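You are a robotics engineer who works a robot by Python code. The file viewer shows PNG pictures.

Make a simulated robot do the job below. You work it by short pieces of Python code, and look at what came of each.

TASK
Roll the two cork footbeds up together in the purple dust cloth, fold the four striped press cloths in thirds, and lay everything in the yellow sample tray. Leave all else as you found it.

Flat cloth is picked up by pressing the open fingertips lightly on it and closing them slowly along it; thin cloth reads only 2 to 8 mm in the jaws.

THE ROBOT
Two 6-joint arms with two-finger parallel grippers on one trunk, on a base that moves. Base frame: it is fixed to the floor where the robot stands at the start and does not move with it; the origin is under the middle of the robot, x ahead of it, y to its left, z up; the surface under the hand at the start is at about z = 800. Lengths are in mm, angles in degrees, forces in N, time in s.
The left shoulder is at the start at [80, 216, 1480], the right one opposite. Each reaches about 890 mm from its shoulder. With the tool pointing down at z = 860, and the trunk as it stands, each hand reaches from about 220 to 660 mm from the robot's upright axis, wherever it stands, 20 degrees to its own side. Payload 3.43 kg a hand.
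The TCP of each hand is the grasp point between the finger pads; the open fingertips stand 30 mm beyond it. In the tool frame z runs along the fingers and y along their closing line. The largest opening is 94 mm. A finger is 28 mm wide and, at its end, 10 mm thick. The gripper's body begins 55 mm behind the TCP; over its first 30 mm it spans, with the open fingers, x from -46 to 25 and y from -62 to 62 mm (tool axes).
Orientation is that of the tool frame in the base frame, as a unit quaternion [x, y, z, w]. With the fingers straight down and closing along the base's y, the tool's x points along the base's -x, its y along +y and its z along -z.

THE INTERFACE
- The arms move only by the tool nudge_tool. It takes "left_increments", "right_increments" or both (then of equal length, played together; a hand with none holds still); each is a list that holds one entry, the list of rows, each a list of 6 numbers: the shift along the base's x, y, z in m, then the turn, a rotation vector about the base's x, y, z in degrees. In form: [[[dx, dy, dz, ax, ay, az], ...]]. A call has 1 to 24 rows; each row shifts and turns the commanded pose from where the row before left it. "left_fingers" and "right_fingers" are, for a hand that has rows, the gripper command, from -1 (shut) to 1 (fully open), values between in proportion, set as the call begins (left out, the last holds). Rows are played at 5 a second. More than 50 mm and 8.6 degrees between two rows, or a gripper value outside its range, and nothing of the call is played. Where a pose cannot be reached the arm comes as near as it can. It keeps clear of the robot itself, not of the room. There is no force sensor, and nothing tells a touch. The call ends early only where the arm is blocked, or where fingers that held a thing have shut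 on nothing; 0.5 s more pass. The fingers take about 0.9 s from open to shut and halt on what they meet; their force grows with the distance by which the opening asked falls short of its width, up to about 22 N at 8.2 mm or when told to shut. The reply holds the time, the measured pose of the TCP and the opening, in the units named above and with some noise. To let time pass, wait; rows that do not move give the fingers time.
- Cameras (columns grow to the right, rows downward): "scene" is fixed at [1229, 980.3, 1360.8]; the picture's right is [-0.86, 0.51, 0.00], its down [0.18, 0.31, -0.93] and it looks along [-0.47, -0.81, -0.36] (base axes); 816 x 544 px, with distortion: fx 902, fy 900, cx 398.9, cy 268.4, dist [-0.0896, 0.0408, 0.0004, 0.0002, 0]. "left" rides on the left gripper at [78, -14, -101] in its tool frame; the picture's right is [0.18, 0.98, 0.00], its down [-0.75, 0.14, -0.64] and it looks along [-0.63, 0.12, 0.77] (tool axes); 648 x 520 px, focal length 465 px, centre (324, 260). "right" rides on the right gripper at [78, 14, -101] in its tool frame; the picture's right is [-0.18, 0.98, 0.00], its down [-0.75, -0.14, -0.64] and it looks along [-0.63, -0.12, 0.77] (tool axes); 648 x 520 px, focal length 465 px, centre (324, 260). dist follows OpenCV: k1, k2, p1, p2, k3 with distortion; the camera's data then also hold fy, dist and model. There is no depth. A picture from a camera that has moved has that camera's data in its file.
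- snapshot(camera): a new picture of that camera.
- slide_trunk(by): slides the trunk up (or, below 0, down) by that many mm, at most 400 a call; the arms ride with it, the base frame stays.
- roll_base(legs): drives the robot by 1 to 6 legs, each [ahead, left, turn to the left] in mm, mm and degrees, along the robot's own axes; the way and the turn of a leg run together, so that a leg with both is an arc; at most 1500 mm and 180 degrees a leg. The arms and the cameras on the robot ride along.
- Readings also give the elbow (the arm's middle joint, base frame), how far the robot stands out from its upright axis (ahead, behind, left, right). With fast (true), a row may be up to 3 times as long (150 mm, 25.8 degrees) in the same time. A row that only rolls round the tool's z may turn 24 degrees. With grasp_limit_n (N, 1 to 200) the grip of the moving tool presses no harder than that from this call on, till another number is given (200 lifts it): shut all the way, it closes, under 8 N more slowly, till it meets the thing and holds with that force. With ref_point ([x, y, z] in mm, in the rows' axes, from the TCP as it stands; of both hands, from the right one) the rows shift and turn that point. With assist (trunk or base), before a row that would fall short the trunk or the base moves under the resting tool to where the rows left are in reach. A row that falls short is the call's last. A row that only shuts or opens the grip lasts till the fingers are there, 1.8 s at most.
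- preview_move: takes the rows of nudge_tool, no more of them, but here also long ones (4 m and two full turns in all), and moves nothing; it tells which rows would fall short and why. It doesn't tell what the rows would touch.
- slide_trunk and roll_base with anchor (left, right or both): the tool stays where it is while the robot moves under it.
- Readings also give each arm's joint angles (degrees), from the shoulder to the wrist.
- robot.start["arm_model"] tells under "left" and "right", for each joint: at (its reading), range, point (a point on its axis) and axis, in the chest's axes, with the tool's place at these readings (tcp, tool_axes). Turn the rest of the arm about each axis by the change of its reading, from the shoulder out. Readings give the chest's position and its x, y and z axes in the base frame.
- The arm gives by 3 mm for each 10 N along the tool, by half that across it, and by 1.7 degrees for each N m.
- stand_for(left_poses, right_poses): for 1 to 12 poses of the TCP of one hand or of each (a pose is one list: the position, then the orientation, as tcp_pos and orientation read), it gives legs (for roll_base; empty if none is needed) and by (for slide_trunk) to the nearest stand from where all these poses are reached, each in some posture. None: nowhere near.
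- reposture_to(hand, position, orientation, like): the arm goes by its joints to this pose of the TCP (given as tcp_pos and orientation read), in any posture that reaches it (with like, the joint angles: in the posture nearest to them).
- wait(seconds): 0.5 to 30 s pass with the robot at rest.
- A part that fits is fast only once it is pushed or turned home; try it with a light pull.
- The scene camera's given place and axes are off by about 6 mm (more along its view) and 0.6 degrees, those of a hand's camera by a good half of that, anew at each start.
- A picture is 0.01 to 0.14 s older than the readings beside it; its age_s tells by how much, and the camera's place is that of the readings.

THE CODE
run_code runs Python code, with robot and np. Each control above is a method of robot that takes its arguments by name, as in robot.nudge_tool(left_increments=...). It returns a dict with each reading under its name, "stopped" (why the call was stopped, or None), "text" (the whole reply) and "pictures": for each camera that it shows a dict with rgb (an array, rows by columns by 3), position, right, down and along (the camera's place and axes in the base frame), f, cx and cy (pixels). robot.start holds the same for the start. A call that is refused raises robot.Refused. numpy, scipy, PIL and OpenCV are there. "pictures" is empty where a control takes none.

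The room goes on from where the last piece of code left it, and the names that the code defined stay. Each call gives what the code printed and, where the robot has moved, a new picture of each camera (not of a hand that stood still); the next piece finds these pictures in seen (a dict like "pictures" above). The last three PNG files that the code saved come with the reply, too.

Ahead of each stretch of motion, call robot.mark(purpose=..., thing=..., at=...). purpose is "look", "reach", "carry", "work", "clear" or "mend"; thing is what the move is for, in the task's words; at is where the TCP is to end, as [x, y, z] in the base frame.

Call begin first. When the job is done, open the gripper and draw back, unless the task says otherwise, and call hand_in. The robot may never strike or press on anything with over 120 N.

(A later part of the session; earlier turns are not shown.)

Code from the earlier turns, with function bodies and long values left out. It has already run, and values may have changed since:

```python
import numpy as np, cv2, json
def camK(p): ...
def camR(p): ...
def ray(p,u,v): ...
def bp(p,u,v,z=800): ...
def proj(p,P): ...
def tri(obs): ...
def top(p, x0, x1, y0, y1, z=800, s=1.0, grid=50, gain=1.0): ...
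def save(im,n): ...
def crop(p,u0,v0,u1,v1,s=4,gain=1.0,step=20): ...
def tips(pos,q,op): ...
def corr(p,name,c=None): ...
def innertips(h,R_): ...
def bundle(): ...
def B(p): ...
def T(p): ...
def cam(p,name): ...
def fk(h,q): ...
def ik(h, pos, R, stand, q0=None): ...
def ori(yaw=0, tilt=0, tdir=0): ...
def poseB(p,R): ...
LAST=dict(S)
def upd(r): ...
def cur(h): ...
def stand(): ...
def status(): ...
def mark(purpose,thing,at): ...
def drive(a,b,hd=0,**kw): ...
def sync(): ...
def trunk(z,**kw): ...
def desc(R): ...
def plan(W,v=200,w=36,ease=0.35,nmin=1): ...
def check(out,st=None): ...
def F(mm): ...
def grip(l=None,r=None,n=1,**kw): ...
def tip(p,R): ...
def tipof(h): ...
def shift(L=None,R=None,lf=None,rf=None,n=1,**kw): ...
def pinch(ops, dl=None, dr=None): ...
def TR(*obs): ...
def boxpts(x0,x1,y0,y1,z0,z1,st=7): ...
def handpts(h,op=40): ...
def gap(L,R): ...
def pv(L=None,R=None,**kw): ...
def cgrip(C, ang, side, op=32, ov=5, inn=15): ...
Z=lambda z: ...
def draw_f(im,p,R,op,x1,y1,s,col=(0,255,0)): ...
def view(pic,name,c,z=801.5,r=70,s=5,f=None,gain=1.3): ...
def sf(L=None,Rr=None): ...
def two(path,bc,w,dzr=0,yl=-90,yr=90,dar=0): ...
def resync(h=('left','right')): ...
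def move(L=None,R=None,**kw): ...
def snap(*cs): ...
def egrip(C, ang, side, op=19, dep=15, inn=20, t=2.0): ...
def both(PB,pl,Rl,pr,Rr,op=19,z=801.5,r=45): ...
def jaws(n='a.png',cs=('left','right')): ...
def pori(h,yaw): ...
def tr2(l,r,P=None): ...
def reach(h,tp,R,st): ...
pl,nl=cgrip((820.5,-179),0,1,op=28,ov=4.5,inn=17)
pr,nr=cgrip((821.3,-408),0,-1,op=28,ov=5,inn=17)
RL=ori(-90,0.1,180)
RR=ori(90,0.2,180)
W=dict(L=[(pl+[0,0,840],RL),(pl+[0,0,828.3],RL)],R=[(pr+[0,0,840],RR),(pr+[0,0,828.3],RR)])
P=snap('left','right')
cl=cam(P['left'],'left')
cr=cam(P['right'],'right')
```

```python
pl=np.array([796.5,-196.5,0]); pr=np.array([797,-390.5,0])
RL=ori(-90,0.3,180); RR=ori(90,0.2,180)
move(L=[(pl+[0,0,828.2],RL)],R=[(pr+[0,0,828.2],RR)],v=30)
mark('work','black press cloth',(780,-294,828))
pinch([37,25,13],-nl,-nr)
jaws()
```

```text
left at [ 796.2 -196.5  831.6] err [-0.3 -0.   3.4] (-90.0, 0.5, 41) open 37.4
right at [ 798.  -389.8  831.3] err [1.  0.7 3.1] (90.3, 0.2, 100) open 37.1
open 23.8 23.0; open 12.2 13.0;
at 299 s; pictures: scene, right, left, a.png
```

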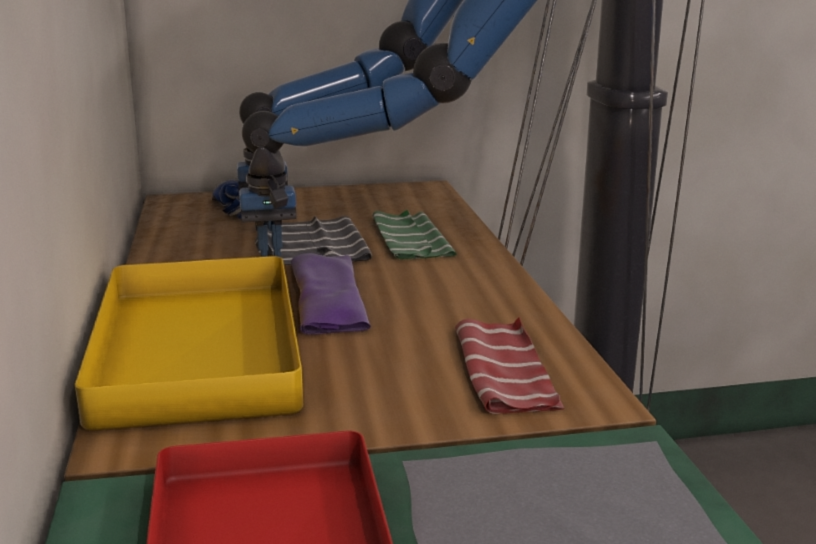

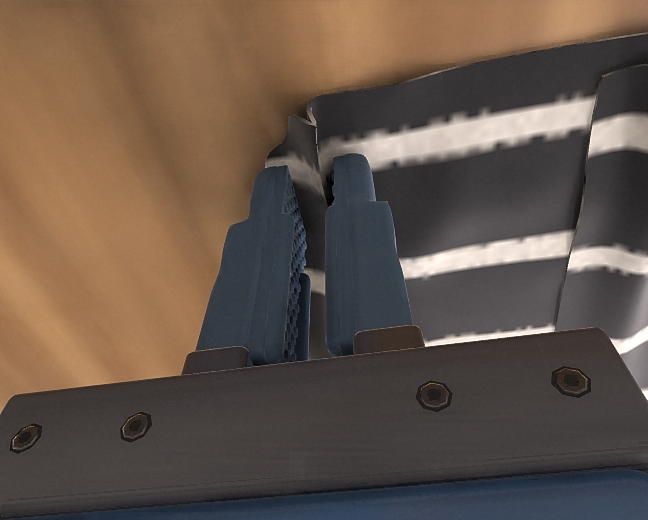

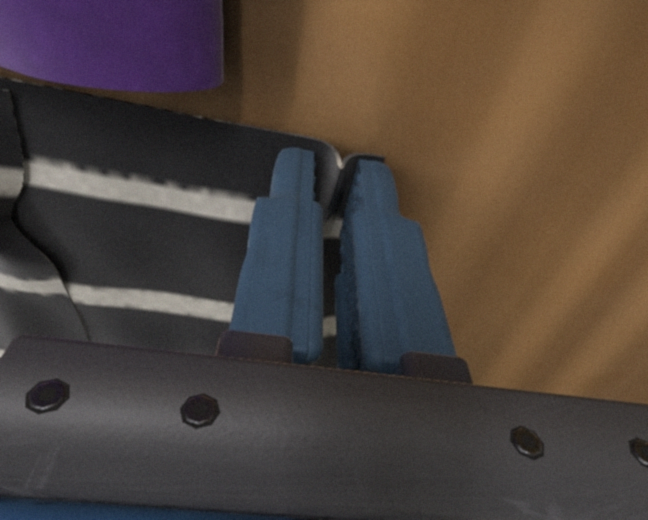

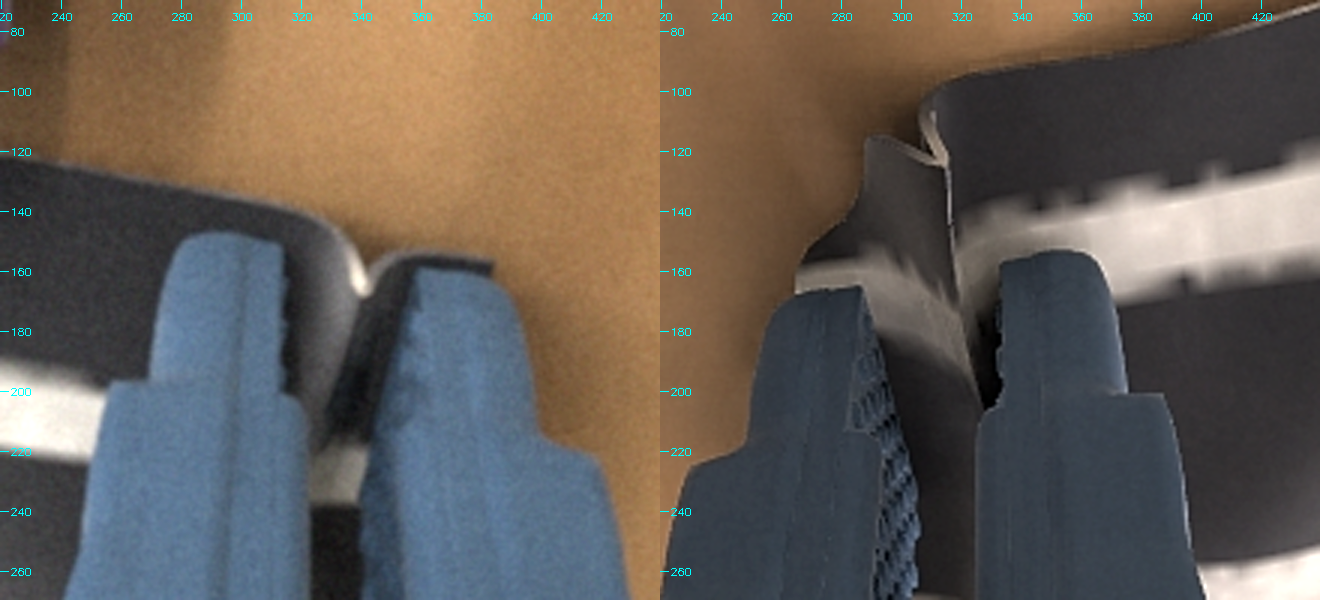

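```python
pinch([13,0],-nl,-nr)
status()
assert LAST['right_opening']>1.9 and LAST['left_opening']>1.9
mark('work','black press cloth',(643,-293,852))
W=two([(771,826,2),(748,851,6),(714,861,10),(682,852,13),(661,835,15),(654,825,15)],-293.5,195)
move(**W,v=[60,80,90,90,70,45])
P=snap('scene','left','right')
save(crop(P['scene'],220,150,480,290,4,gain=1.4),'s.png')
```

```text
open 2.9 2.9; 
left [ 780.5 -197.3  831.6] (-90.0, 0.5, 10) open 2.9 q [-13.1, 27.4, 0.0, 51.5, -0.2, -78.5, -76.7]
right [ 783.1 -389.2  831.4] (90.3, 0.2, 10) open 2.9 q [-14.2, 28.9, 0.0, 48.8, -0.1, -77.6, -76.3]
stand [ 207.6 -297.3    0.  1438.7] clock 300.4
left at [ 646.3 -196.2  854.5] err [ 0.  -0.2  0.5] (-89.8, 15.2, 0) open 2.9
right at [ 647.4 -390.5  853.4] err [ 1.2  0.5 -0.6] (90.3, 15.1, 1) open 2.9
at 304 s; pictures: scene, right, left, s.png
```

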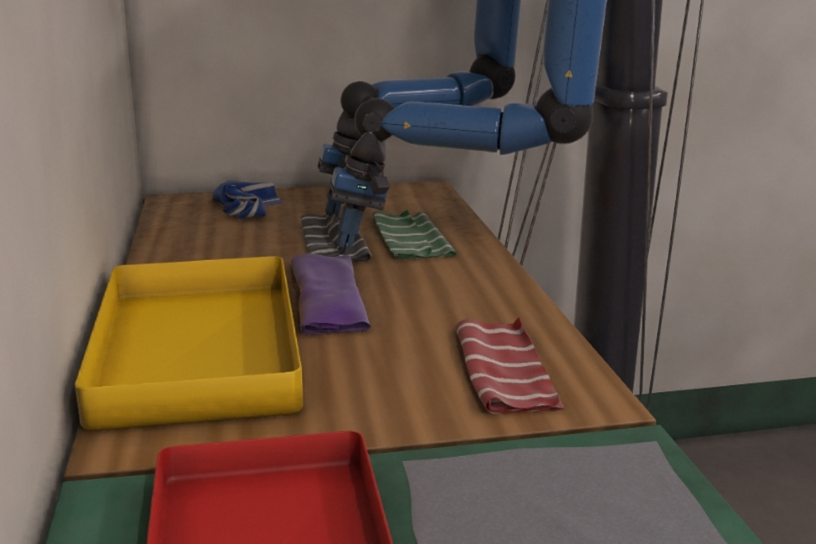

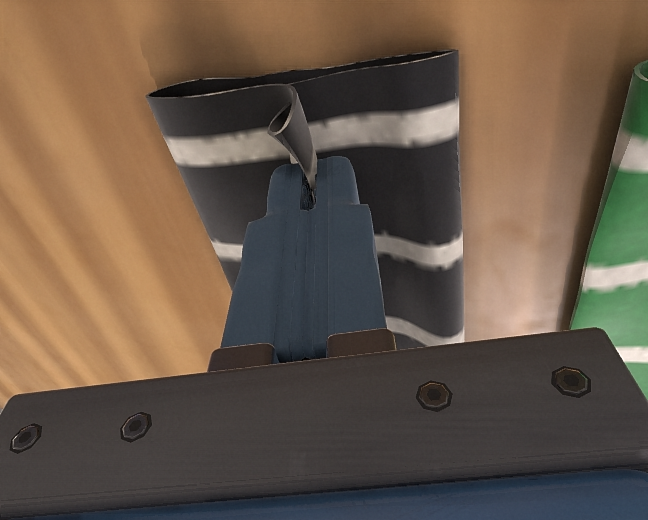

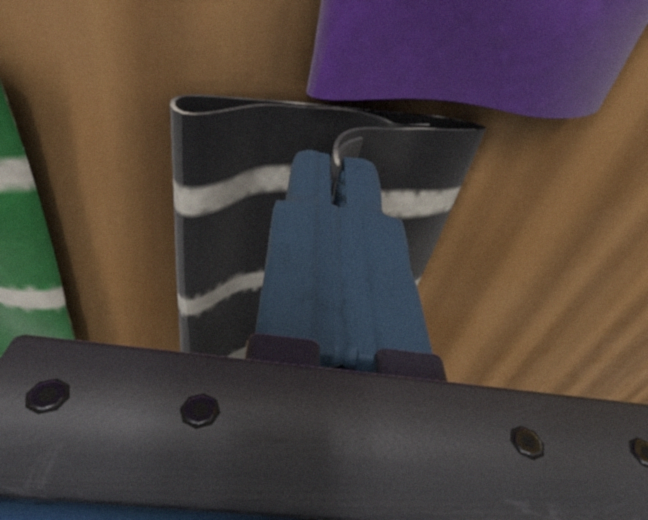

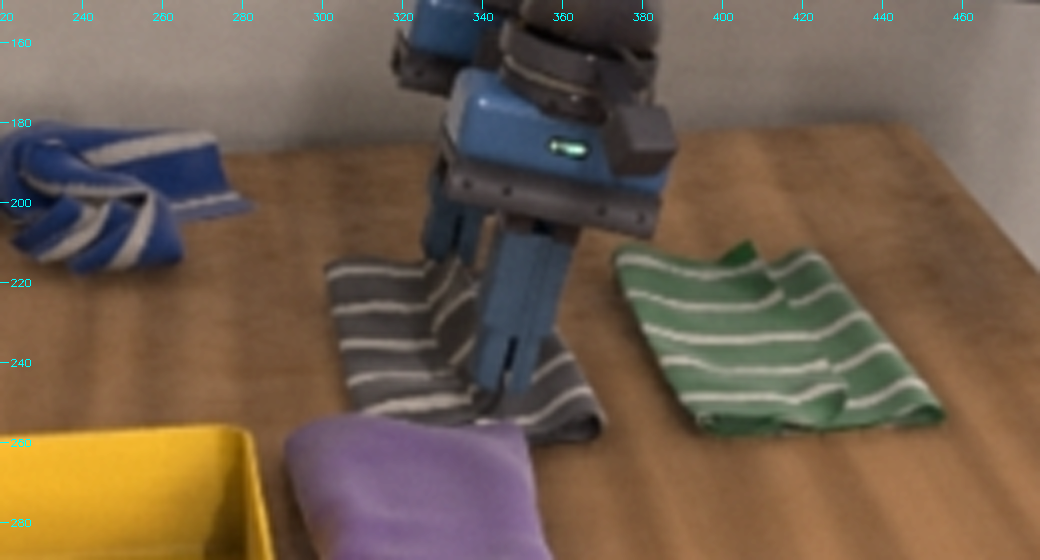

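```python
cs=cam(P['scene'],'scene'); cl=cam(P['left'],'left'); cr=cam(P['right'],'right')
print('L c1',bp(cl,171,102,805),'c2',bp(cl,485,128,805),bp(cl,425,265,806),'R c1',bp(cr,459,50,803),'c2',bp(cr,146,96,806),bp(cr,215,255,806))
print(TR((P,'right',146,96),(P,'scene',301,216)))
save(crop(P['right'],130,40,370,220,4,gain=1.6),'a.png'); save(crop(P['left'],290,80,500,230,4,gain=2.0),'b.png')
```

```text
L c1 [ 608.29623684 -178.73748957  805.        ] c2 [ 717.66256822 -180.03734323  805.        ] [ 716.59656408 -246.50847407  806.        ] R c1 [ 613.15085184 -425.50830349  803.        ] c2 [ 719.07754864 -421.59907285  806.        ] [ 719.00107752 -347.73653889  806.        ]
[ 712.7 -424.2  813.3] [array([ 1. , -0.1]), array([-0.1, -0.1])]
[ 712.70371226 -424.19248594  813.30519819]
at 304 s; pictures: a.png, b.png
```

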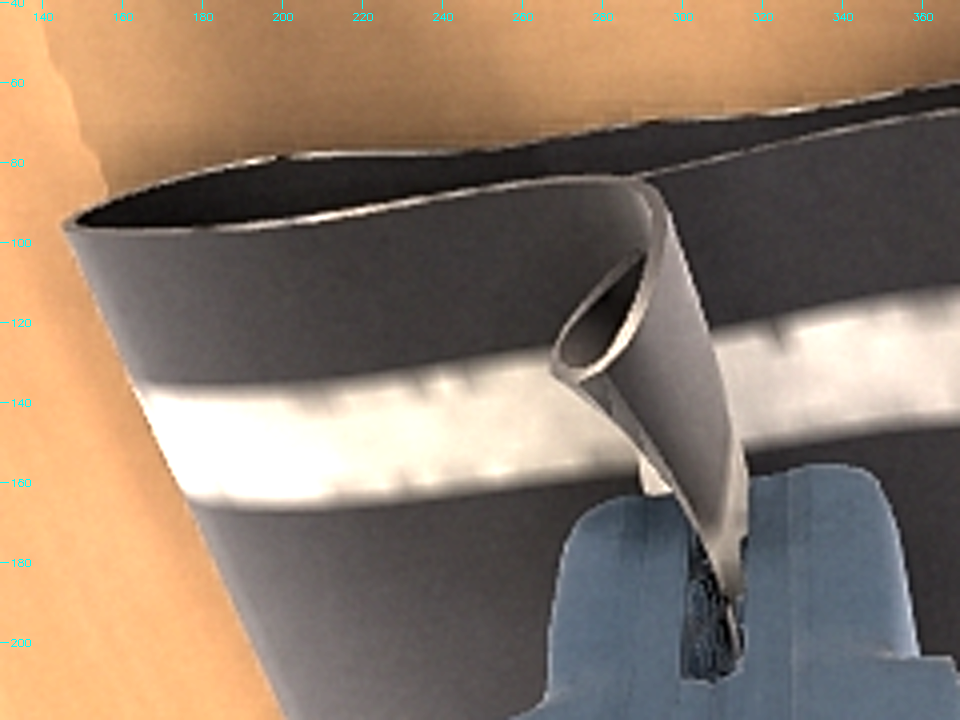

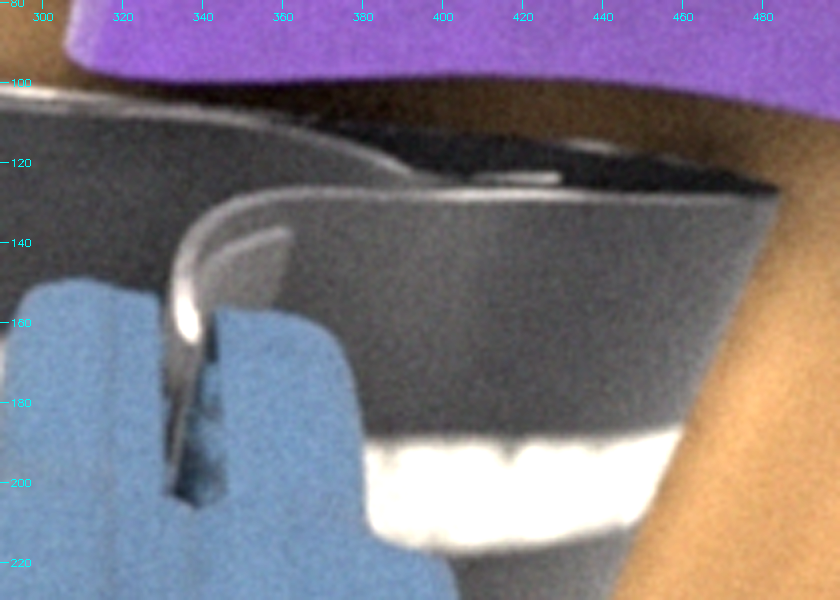

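```python
mark('clear','black press cloth',(655,-293,857))
move(**two([(655,826,4)],-293.5,195),lf=F(64),rf=F(64),v=20,nmin=4)
P=snap('scene','left','right')
save(crop(P['scene'],260,170,420,280,6,gain=1.4),'s.png')
```

```text
left at [ 652.8 -196.4  856. ] err [-0.1 -0.4  0.1] (-89.8, 4.1, 1) open 63.7
right at [ 653.9 -390.7  855.7] err [ 1.   0.3 -0.2] (90.3, 4.2, -2) open 64.1
at 305 s; pictures: scene, right, left, s.png
```

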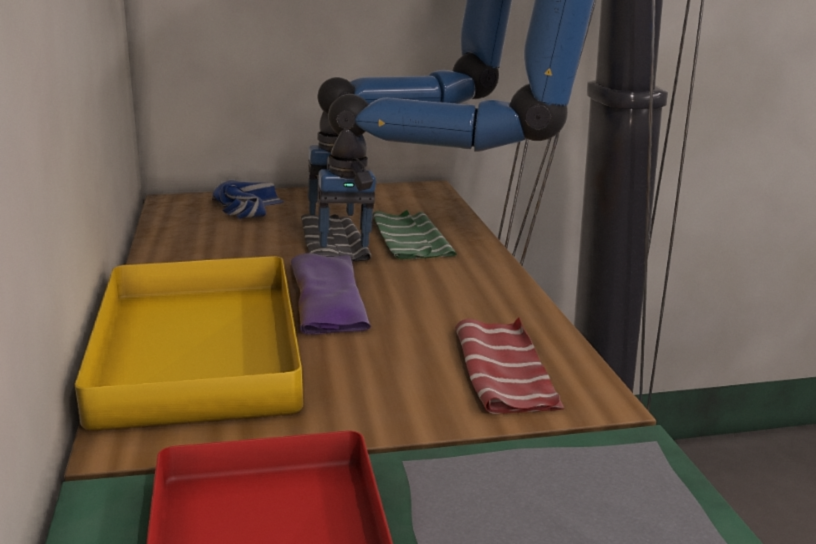

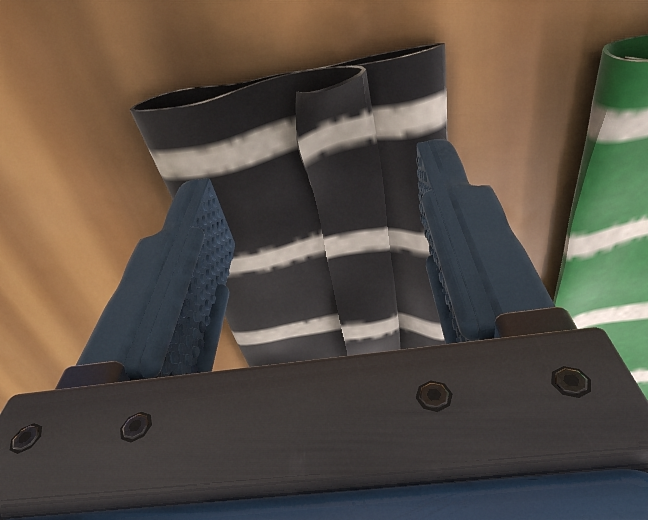

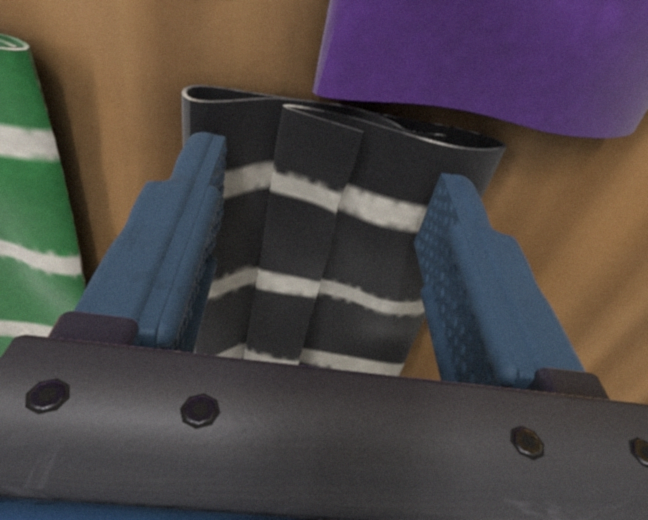

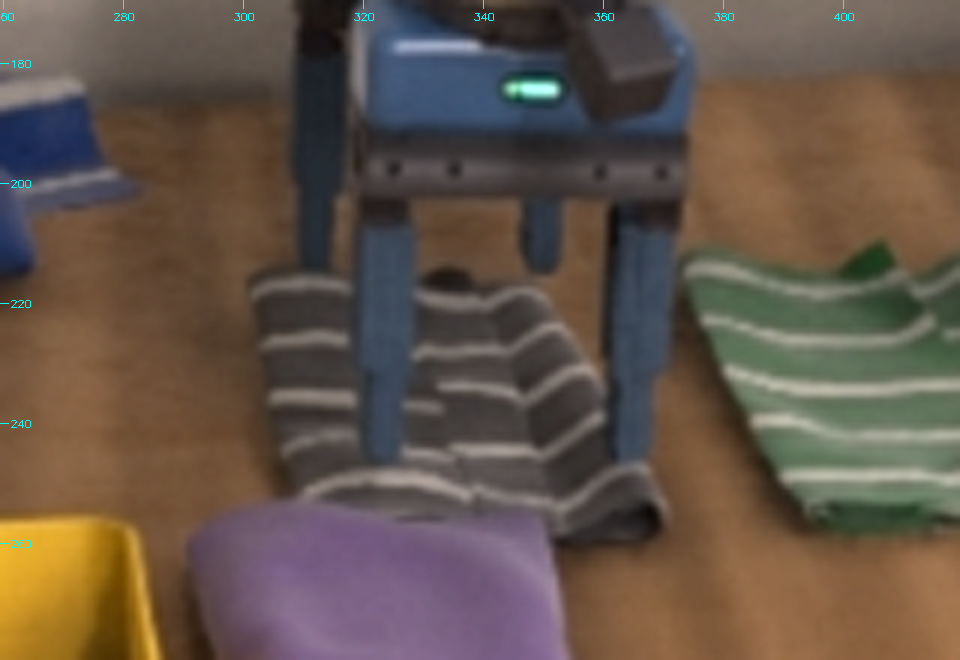

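```python
cs=cam(P['scene'],'scene'); cl=cam(P['left'],'left'); cr=cam(P['right'],'right')
save(crop(P['left'],230,80,400,380,4,gain=2.0),'b.png'); save(crop(P['right'],260,50,430,370,4,gain=1.6),'a.png')
print(TR((P,'left',300,362),(P,'right',342,332)), TR((P,'left',246,352),(P,'right',398,324)))
for z in (805,810): print(z,'L edge',bp(cl,362,130,z),bp(cl,338,203,z),'fold',bp(cl,283,108,z),'R edge',bp(cr,297,92,z),bp(cr,301,152,z),'fold',bp(cr,367,70,z))
print(TR((P,'left',338,203),(P,'scene',338,252.5)), TR((P,'left',320,287),(P,'scene',334.5,244.5)))
```

```text
[ 663.4 -304.8  807.8] [array([-0.8, -0.2]), array([-0.9,  0.2])]
[ 636.9 -304.1  804.4] [array([-0.5, -0. ]), array([-0.5,  0.1])]
[ 663.41409363 -304.80414338  807.8444789 ] [ 636.88115061 -304.06790424  804.35194333]
805 L edge [ 666.02461811 -182.730185    805.        ] [ 663.99351346 -212.37283346  805.        ] fold [ 639.0008866  -179.35341282  805.        ] R edge [ 660.12070351 -418.68297146  805.        ] [ 663.29882558 -397.71974192  805.        ] fold [ 637.09392696 -422.07813664  805.        ]
810 L edge [ 664.80382973 -180.58119908  810.        ] [ 662.84260055 -209.20406075  810.        ] fold [ 638.70978723 -177.32059694  810.        ] R edge [ 659.1292015  -420.43144315  810.        ] [ 662.19991416 -400.17669748  810.        ] fold [ 636.88064949 -423.71186362  810.        ]
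[ 662.8 -210.9  806.7] [array([-1.9, -1.1]), array([-0.4, -0.2])]
[ 664.1 -253.2  807.6] [array([-0.9, -0.6]), array([-0.2, -0.1])]
[ 662.80644462 -210.93654038  806.69946063] [ 664.05927502 -253.20991847  807.60856376]
at 305 s; pictures: b.png, a.png
```

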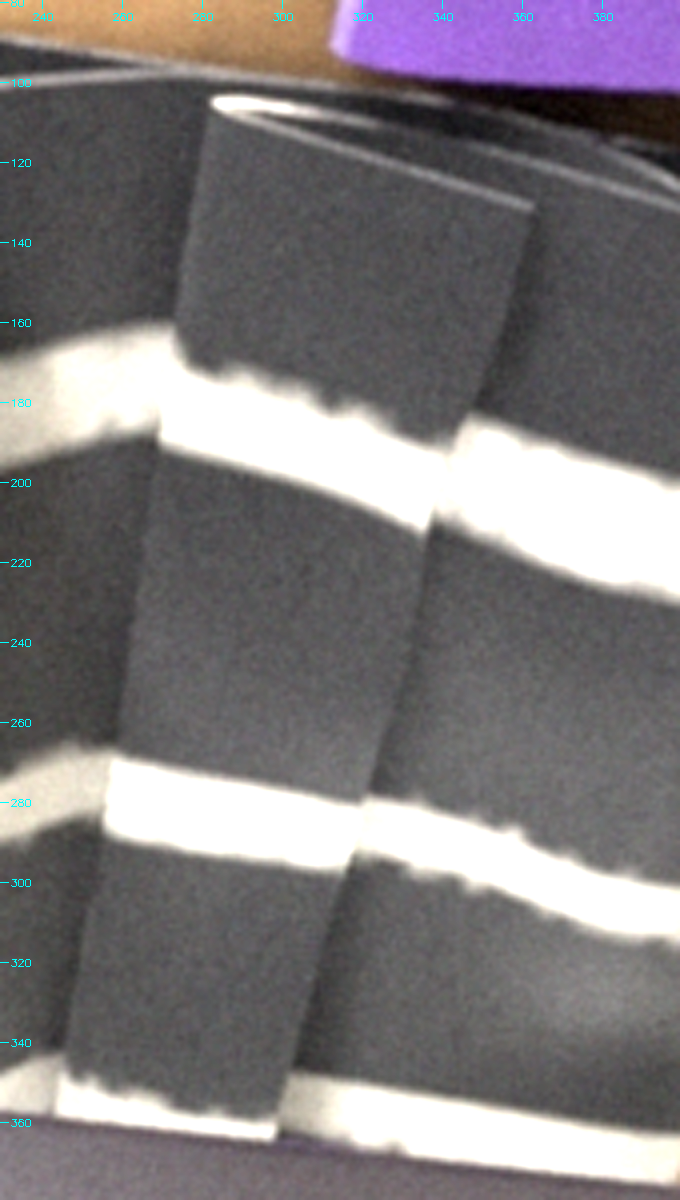

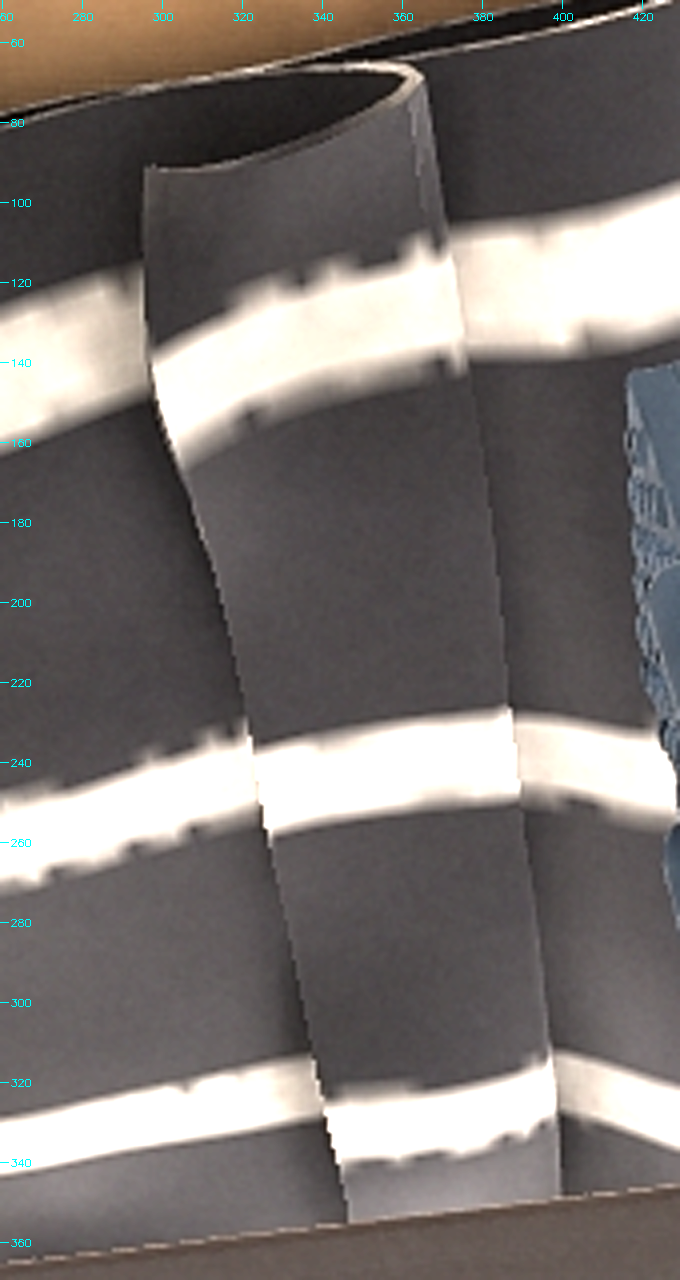

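```python
mark('work','black press cloth',(575,-298,865))
path=[(670,807.5),(659,806.3),(651,810.5),(638,816),(618,819),(604,834)]
W=two([(a-31.9,z+2.8,-5) for a,z in path],-298.5,211)
move(**W,v=[55,30,35,45,55,65])
P=snap('scene','left','right')
save(crop(P['scene'],260,170,420,280,6,gain=1.4),'s.png')
```

```text
left at [ 575.  -193.1  867.3] err [ 0.3 -0.1  0.6] (-89.9, 4.9, 179) open 63.7
right at [ 575.4 -403.6  866. ] err [ 0.7  0.4 -0.7] (90.3, 4.7, -177) open 64.1
at 308 s; pictures: scene, right, left, s.png
```

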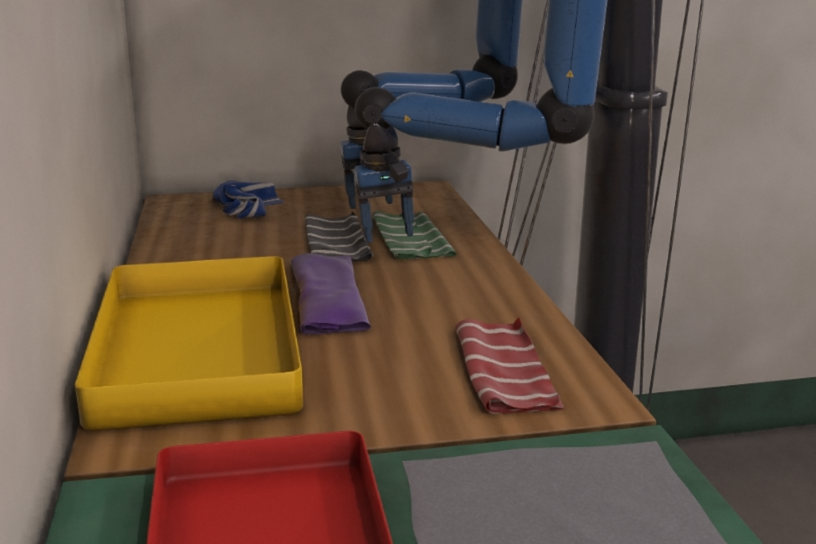

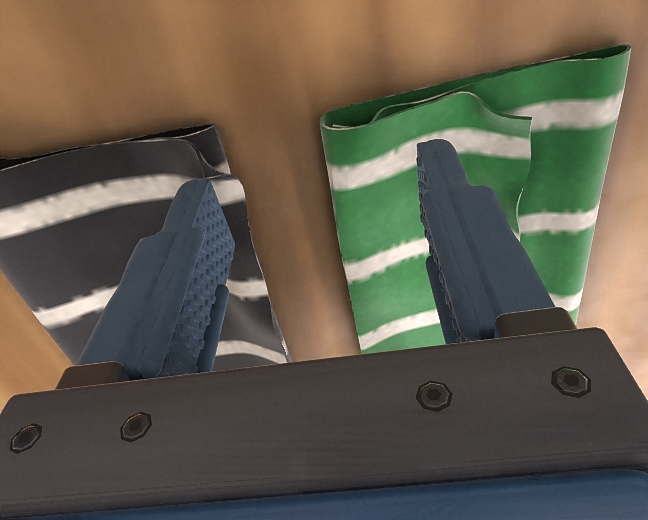

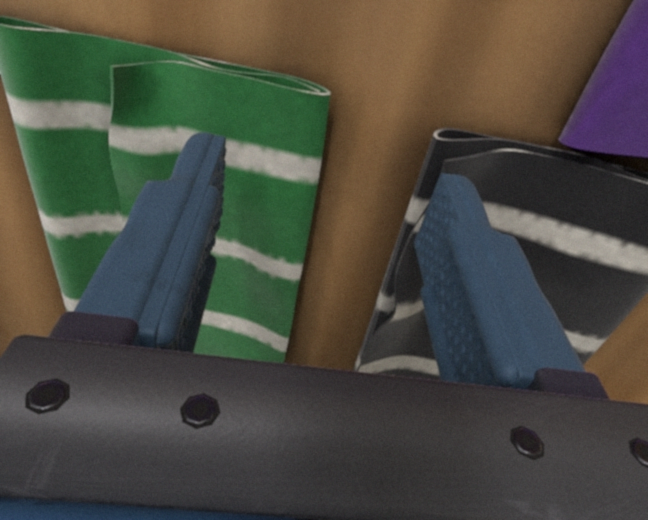

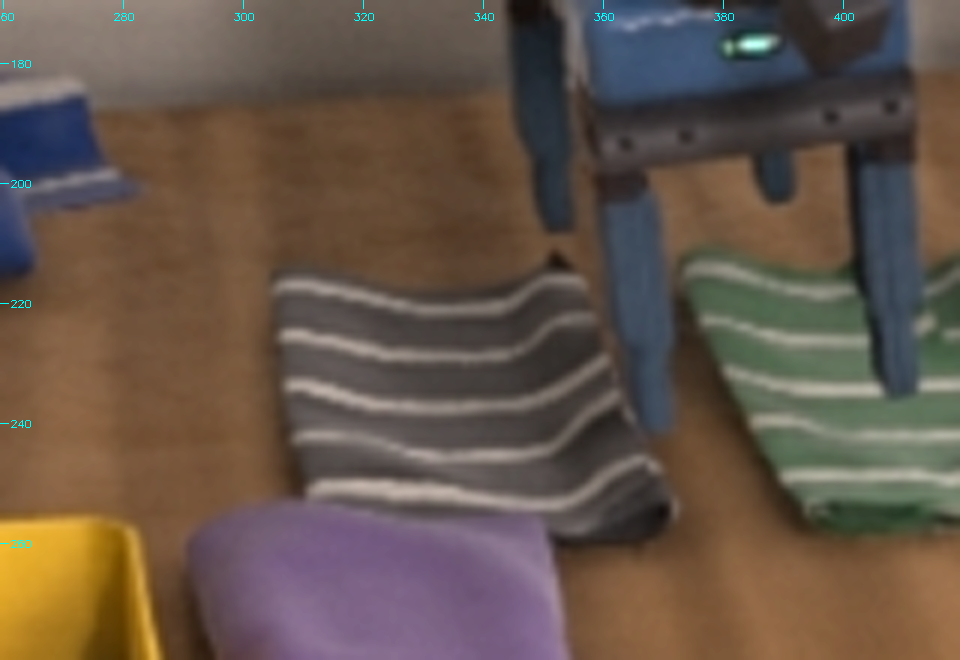

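```python
mark('reach','blue press cloth',(760,-540,960))
W=dict(L=[tip(np.array([640,-250,890.]),ori(-90)),tip(np.array([790,-385,925.]),ori(-95,12,-30))],R=[tip(np.array([630,-460,890.]),ori(55)),tip(np.array([745,-560,935.]),ori(0,5,0))])
pv(**W); move(**W,lf=F(80),rf=F(80),v=160,w=42)
Pb1=snap('scene','left','right'); status()
```

```text
rows 15 gaps [111, 109, 106, 102, 97, 92, 87, 84, 82, 80, 78, 76, 75, 74, 74, 73] 73
min b {'left': -426, 'right': -622}
every row is in reach
left at [ 784.3 -382.3  955. ] err [-0.3 -0.5  0.7] (-94.8, 12.0, -29) open 79.9
right at [ 743.7 -559.8  964.6] err [ 1.3  0.2 -0.3] (-0.0, 5.1, -3) open 80.3
left [ 784.3 -382.3  955. ] (-94.8, 12.0, -29) open 79.9 q [-31.3, 30.8, 0.0, 67.6, -0.6, -86.4, -63.4]
right [ 743.7 -559.8  964.6] (-0.0, 5.1, -3) open 80.3 q [5.8, 14.8, 0.0, 94.6, 0.2, -104.5, -5.9]
stand [ 208.5 -297.5    0.  1438.7] clock 311.2
at 311 s; pictures: scene, right, left
```

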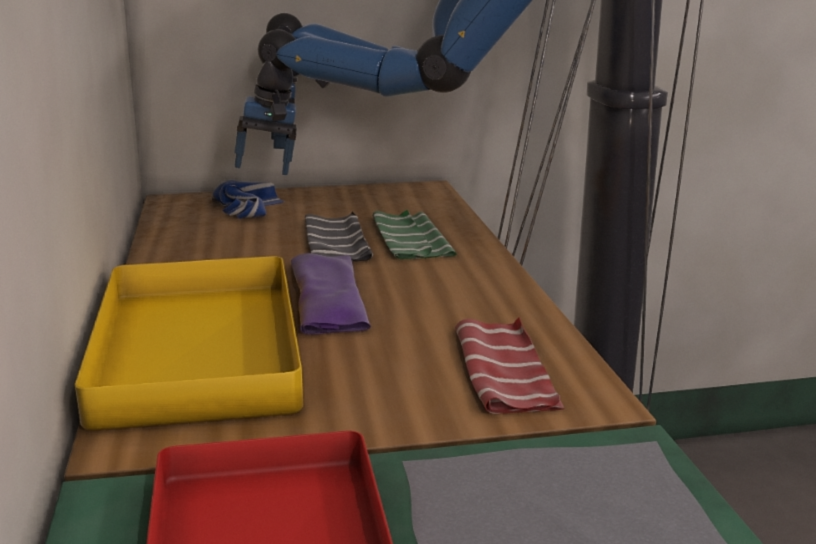

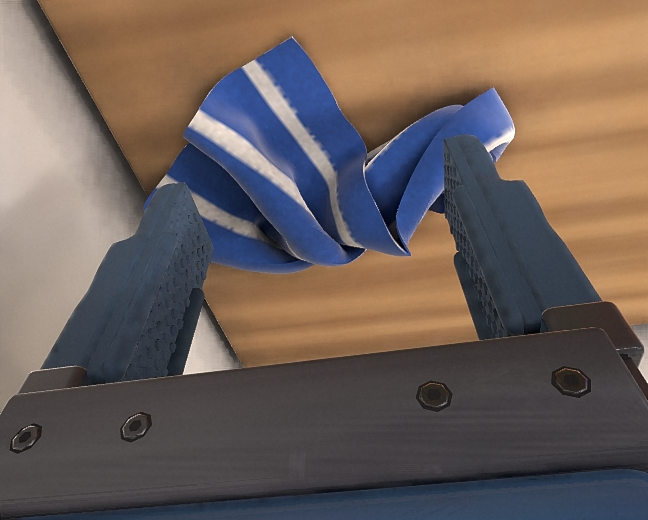

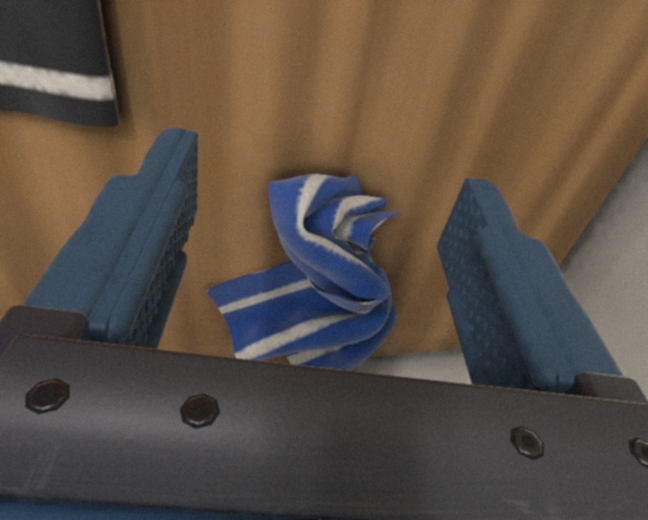

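```python
save(crop(Pb1['left'],190,150,420,380,4.5,gain=1.7),'a.png'); save(crop(Pb1['right'],130,20,530,290,3,gain=1.2),'b.png'); save(crop(Pb1['scene'],200,170,300,230,11,gain=1.6),'c.png')
cs=cam(Pb1['scene'],'scene'); cl=cam(Pb1['left'],'left'); cr=cam(Pb1['right'],'right')
print('E',TR((Pb1,'left',207,291),(Pb1,'right',293,37)))
print('s2',TR((Pb1,'left',237,355),(Pb1,'right',188,128)))
print('x',TR((Pb1,'left',270,183),(Pb1,'right',494,88)))
```

```text
[ 740.2 -572.4  802.2] [array([-0.4, -0.2]), array([-0.1,  0.6])]
E [ 740.18434375 -572.41841303  802.21371663]
[ 763.8 -634.6  824.3] [array([4.2, 2.8]), array([ 0.9, -7.9])]
s2 [ 763.79620209 -634.63188855  824.3314483 ]
[ 785.  -468.8  807.3] [array([0., 0.]), array([ 0., -0.])]
x [ 785.0352023  -468.76317608  807.34219451]
at 311 s; pictures: a.png, b.png, c.png
```

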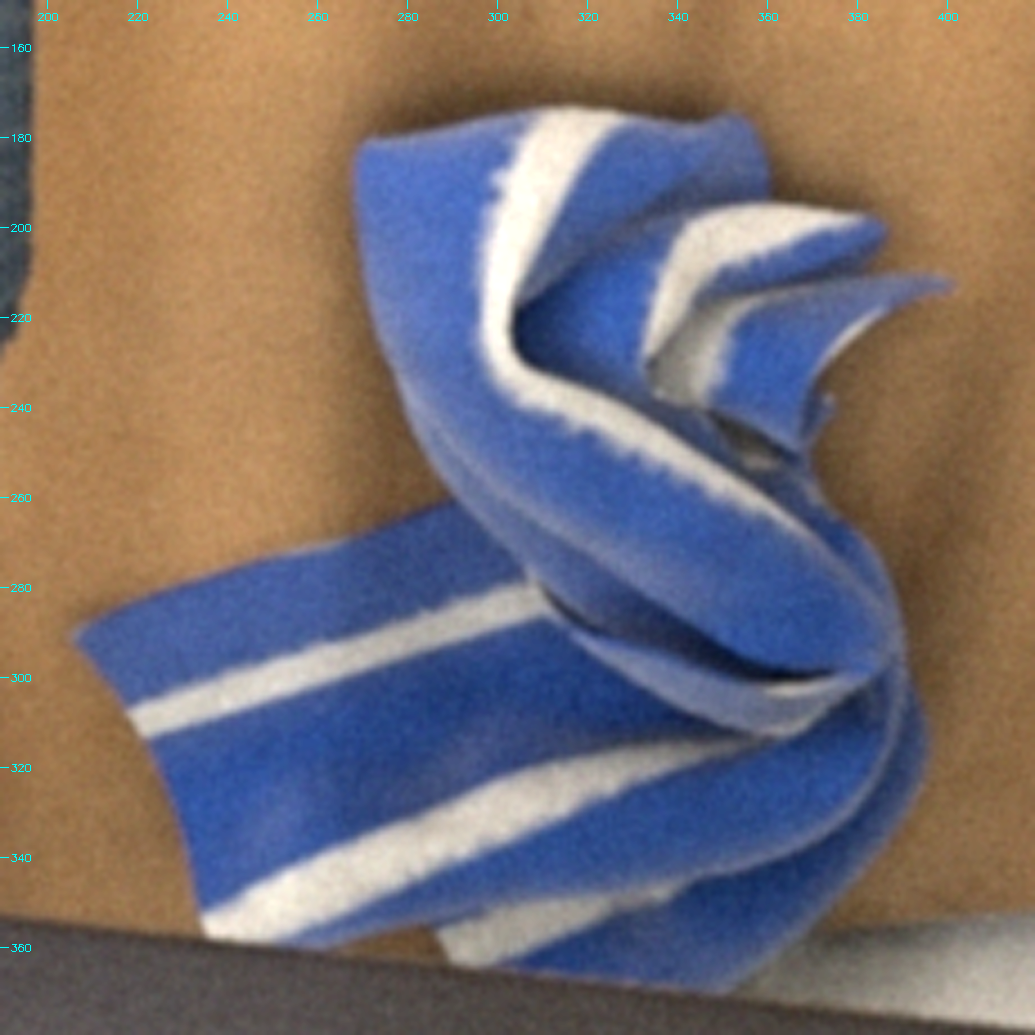

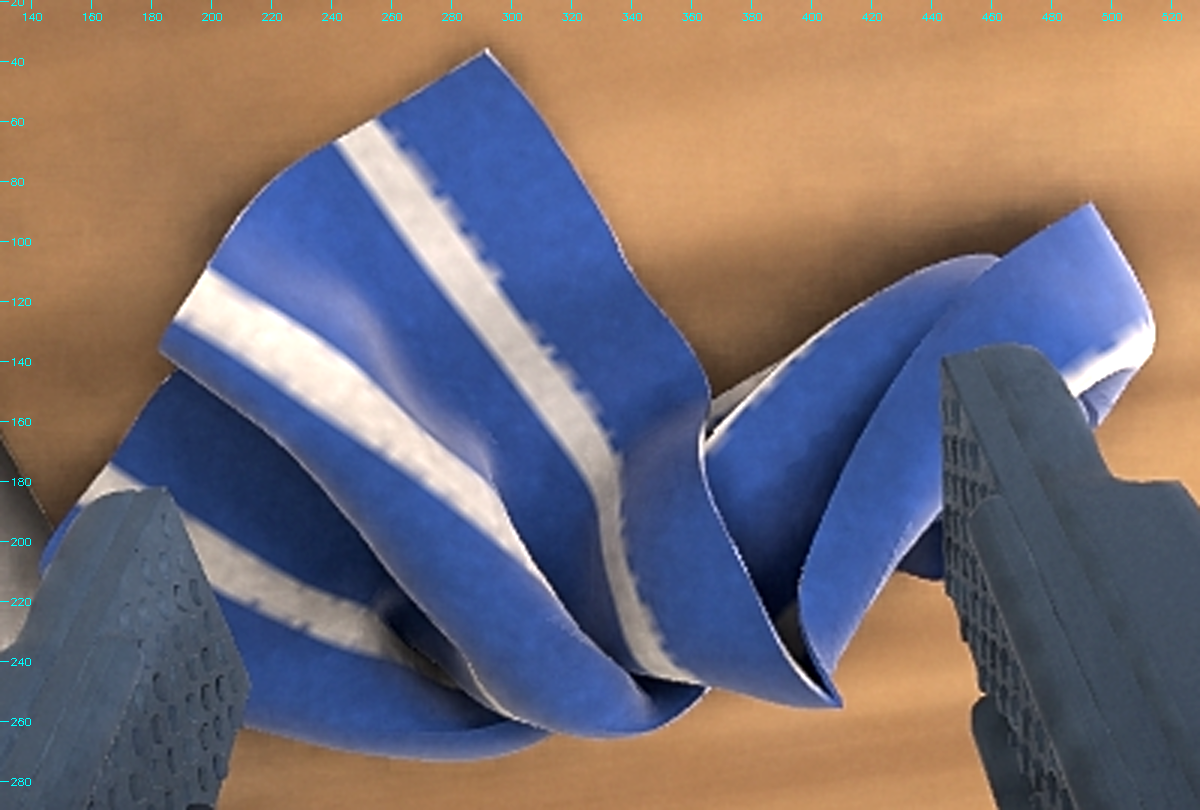

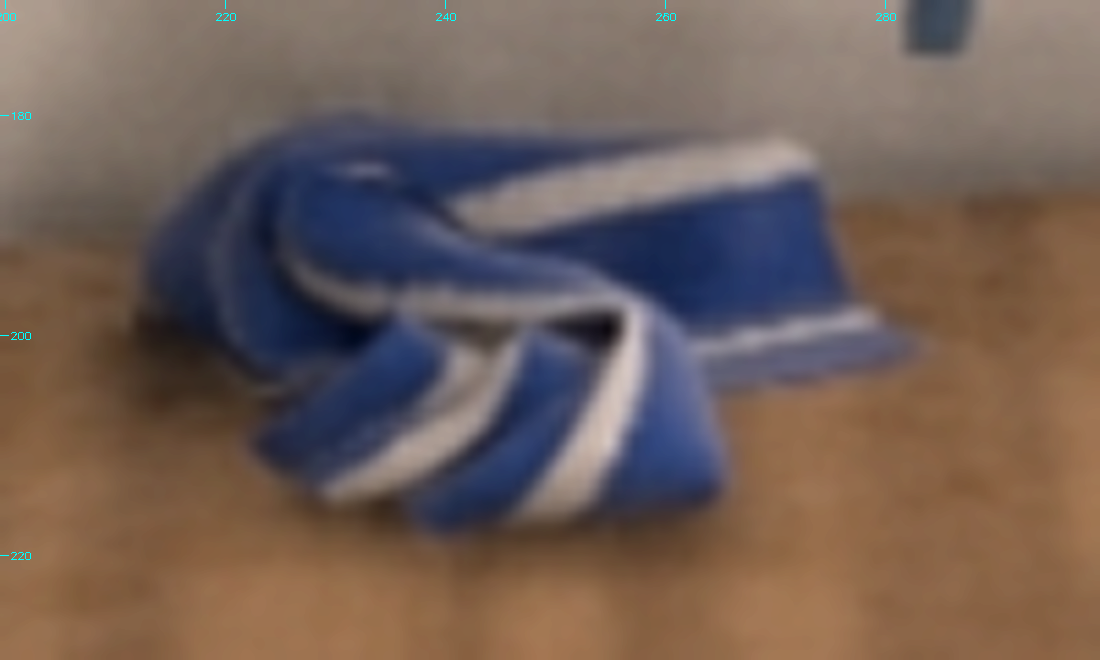

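```python
Ec=bp(cr,293,37,801.5); E2=bp(cr,250,63,801.5); E3=bp(cr,330,92,801.5)
print(Ec,E2,E3)
angE=np.degrees(np.arctan2(*(E2-Ec)[1::-1]))-90; print(angE)
pr,nr=cgrip(Ec,angE,-1,op=36,ov=5,inn=17); print(pr,nr)
mark('reach','blue press cloth',(pr[0],pr[1],828))
W=dict(L=[tip(np.array([740,-270,960.]),ori(-92,15,-50))],R=[(pr+[0,0,872],ori(angE+90))])
pv(**W); move(**W,rf=F(36),v=120,w=42)
Pb2=snap('scene','left','right')
save(view(Pb2,'right',pr[:2],f=(pr+[0,0,831.5],ori(angE+90),36),gain=1.2),'b.png')
```

```text
[ 740.13286672 -572.3910553   801.5       ] [ 748.91458635 -598.36345405  801.5       ] [ 773.07484688 -558.59936579  801.5       ]
-161.31871071396694
[ 767.36627209 -581.12842514    0.        ] [-0.94731493 -0.32030365  0.        ]
rows 12 gaps [73, 79, 90, 102, 114, 120, 124, 130, 138, 150, 164, 178, 184] 184
min b {'left': -426, 'right': -649}
every row is in reach
left at [ 735.6 -265.   989.3] err [ 0.6 -0.9  0.3] (-91.8, 15.1, -50) open 79.9
right at [ 767.7 -580.8  871.3] err [ 0.4  0.3 -0.7] (-71.2, 0.2, -116) open 36.0
at 315 s; pictures: scene, right, left, b.png
```

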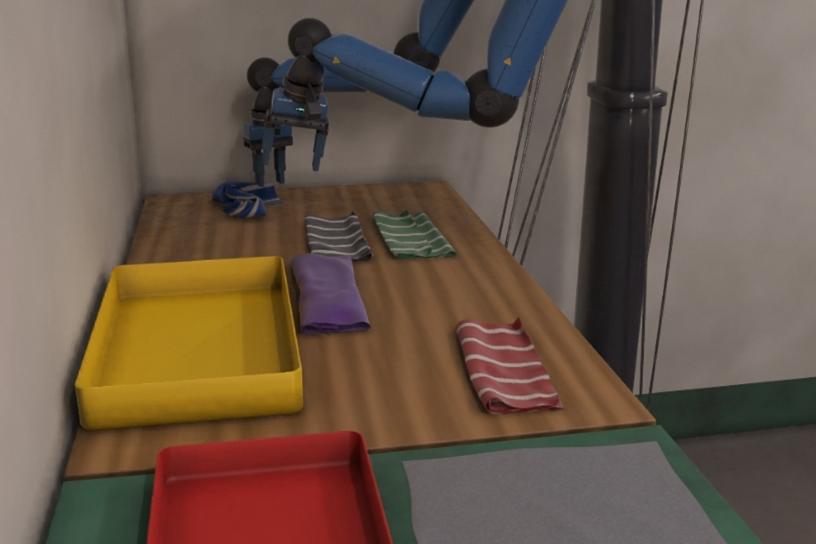

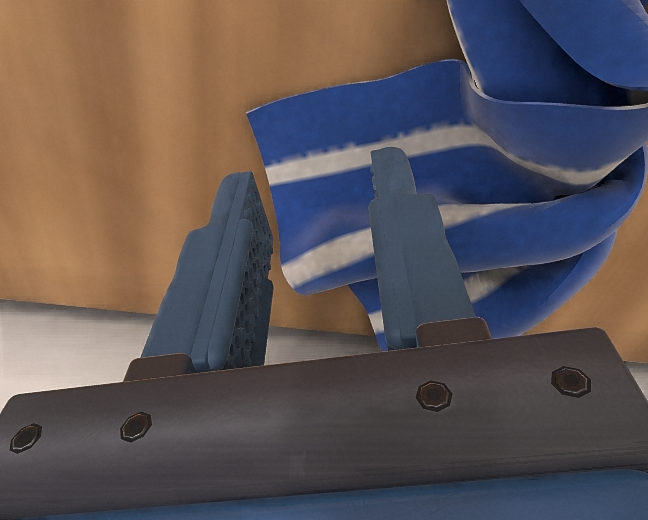

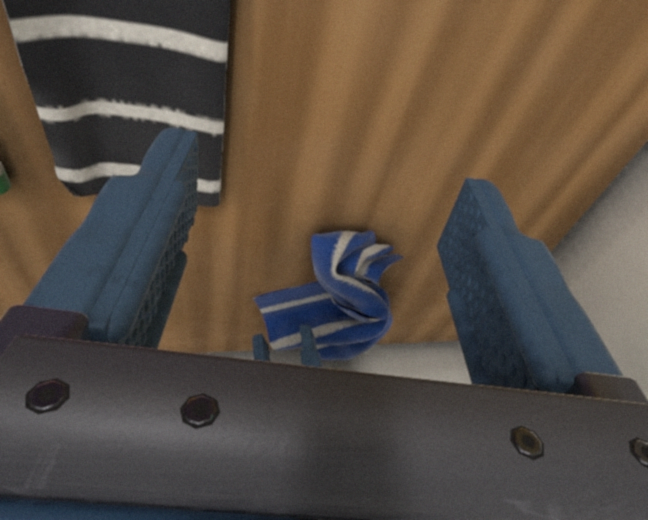

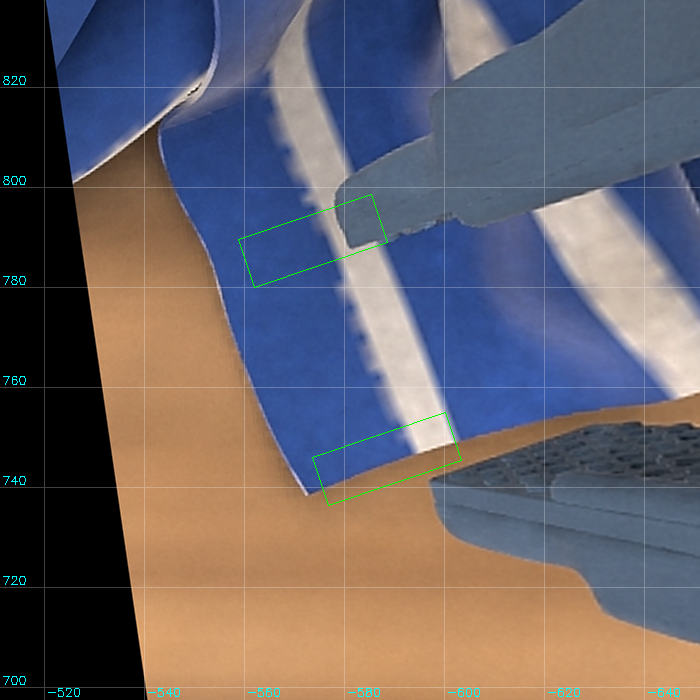

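```python
pr=pr+[-0.7,0,0]
RR=ori(angE+90,0.15,180)
move(R=[(pr+[0,0,842],RR),(pr+[0,0,828.2],RR)],v=[80,35])
mark('work','blue press cloth',(783,-576,828))
pinch([36,24,13],None,-nr)
jaws(cs=('right',))
```

```text
right at [ 767.5 -580.3  831.5] err [0.8 0.8 3.3] (-71.2, 0.3, -71) open 36.0
open 79.9 23.8; open 79.9 10.8;
at 318 s; pictures: scene, right, a.png
```

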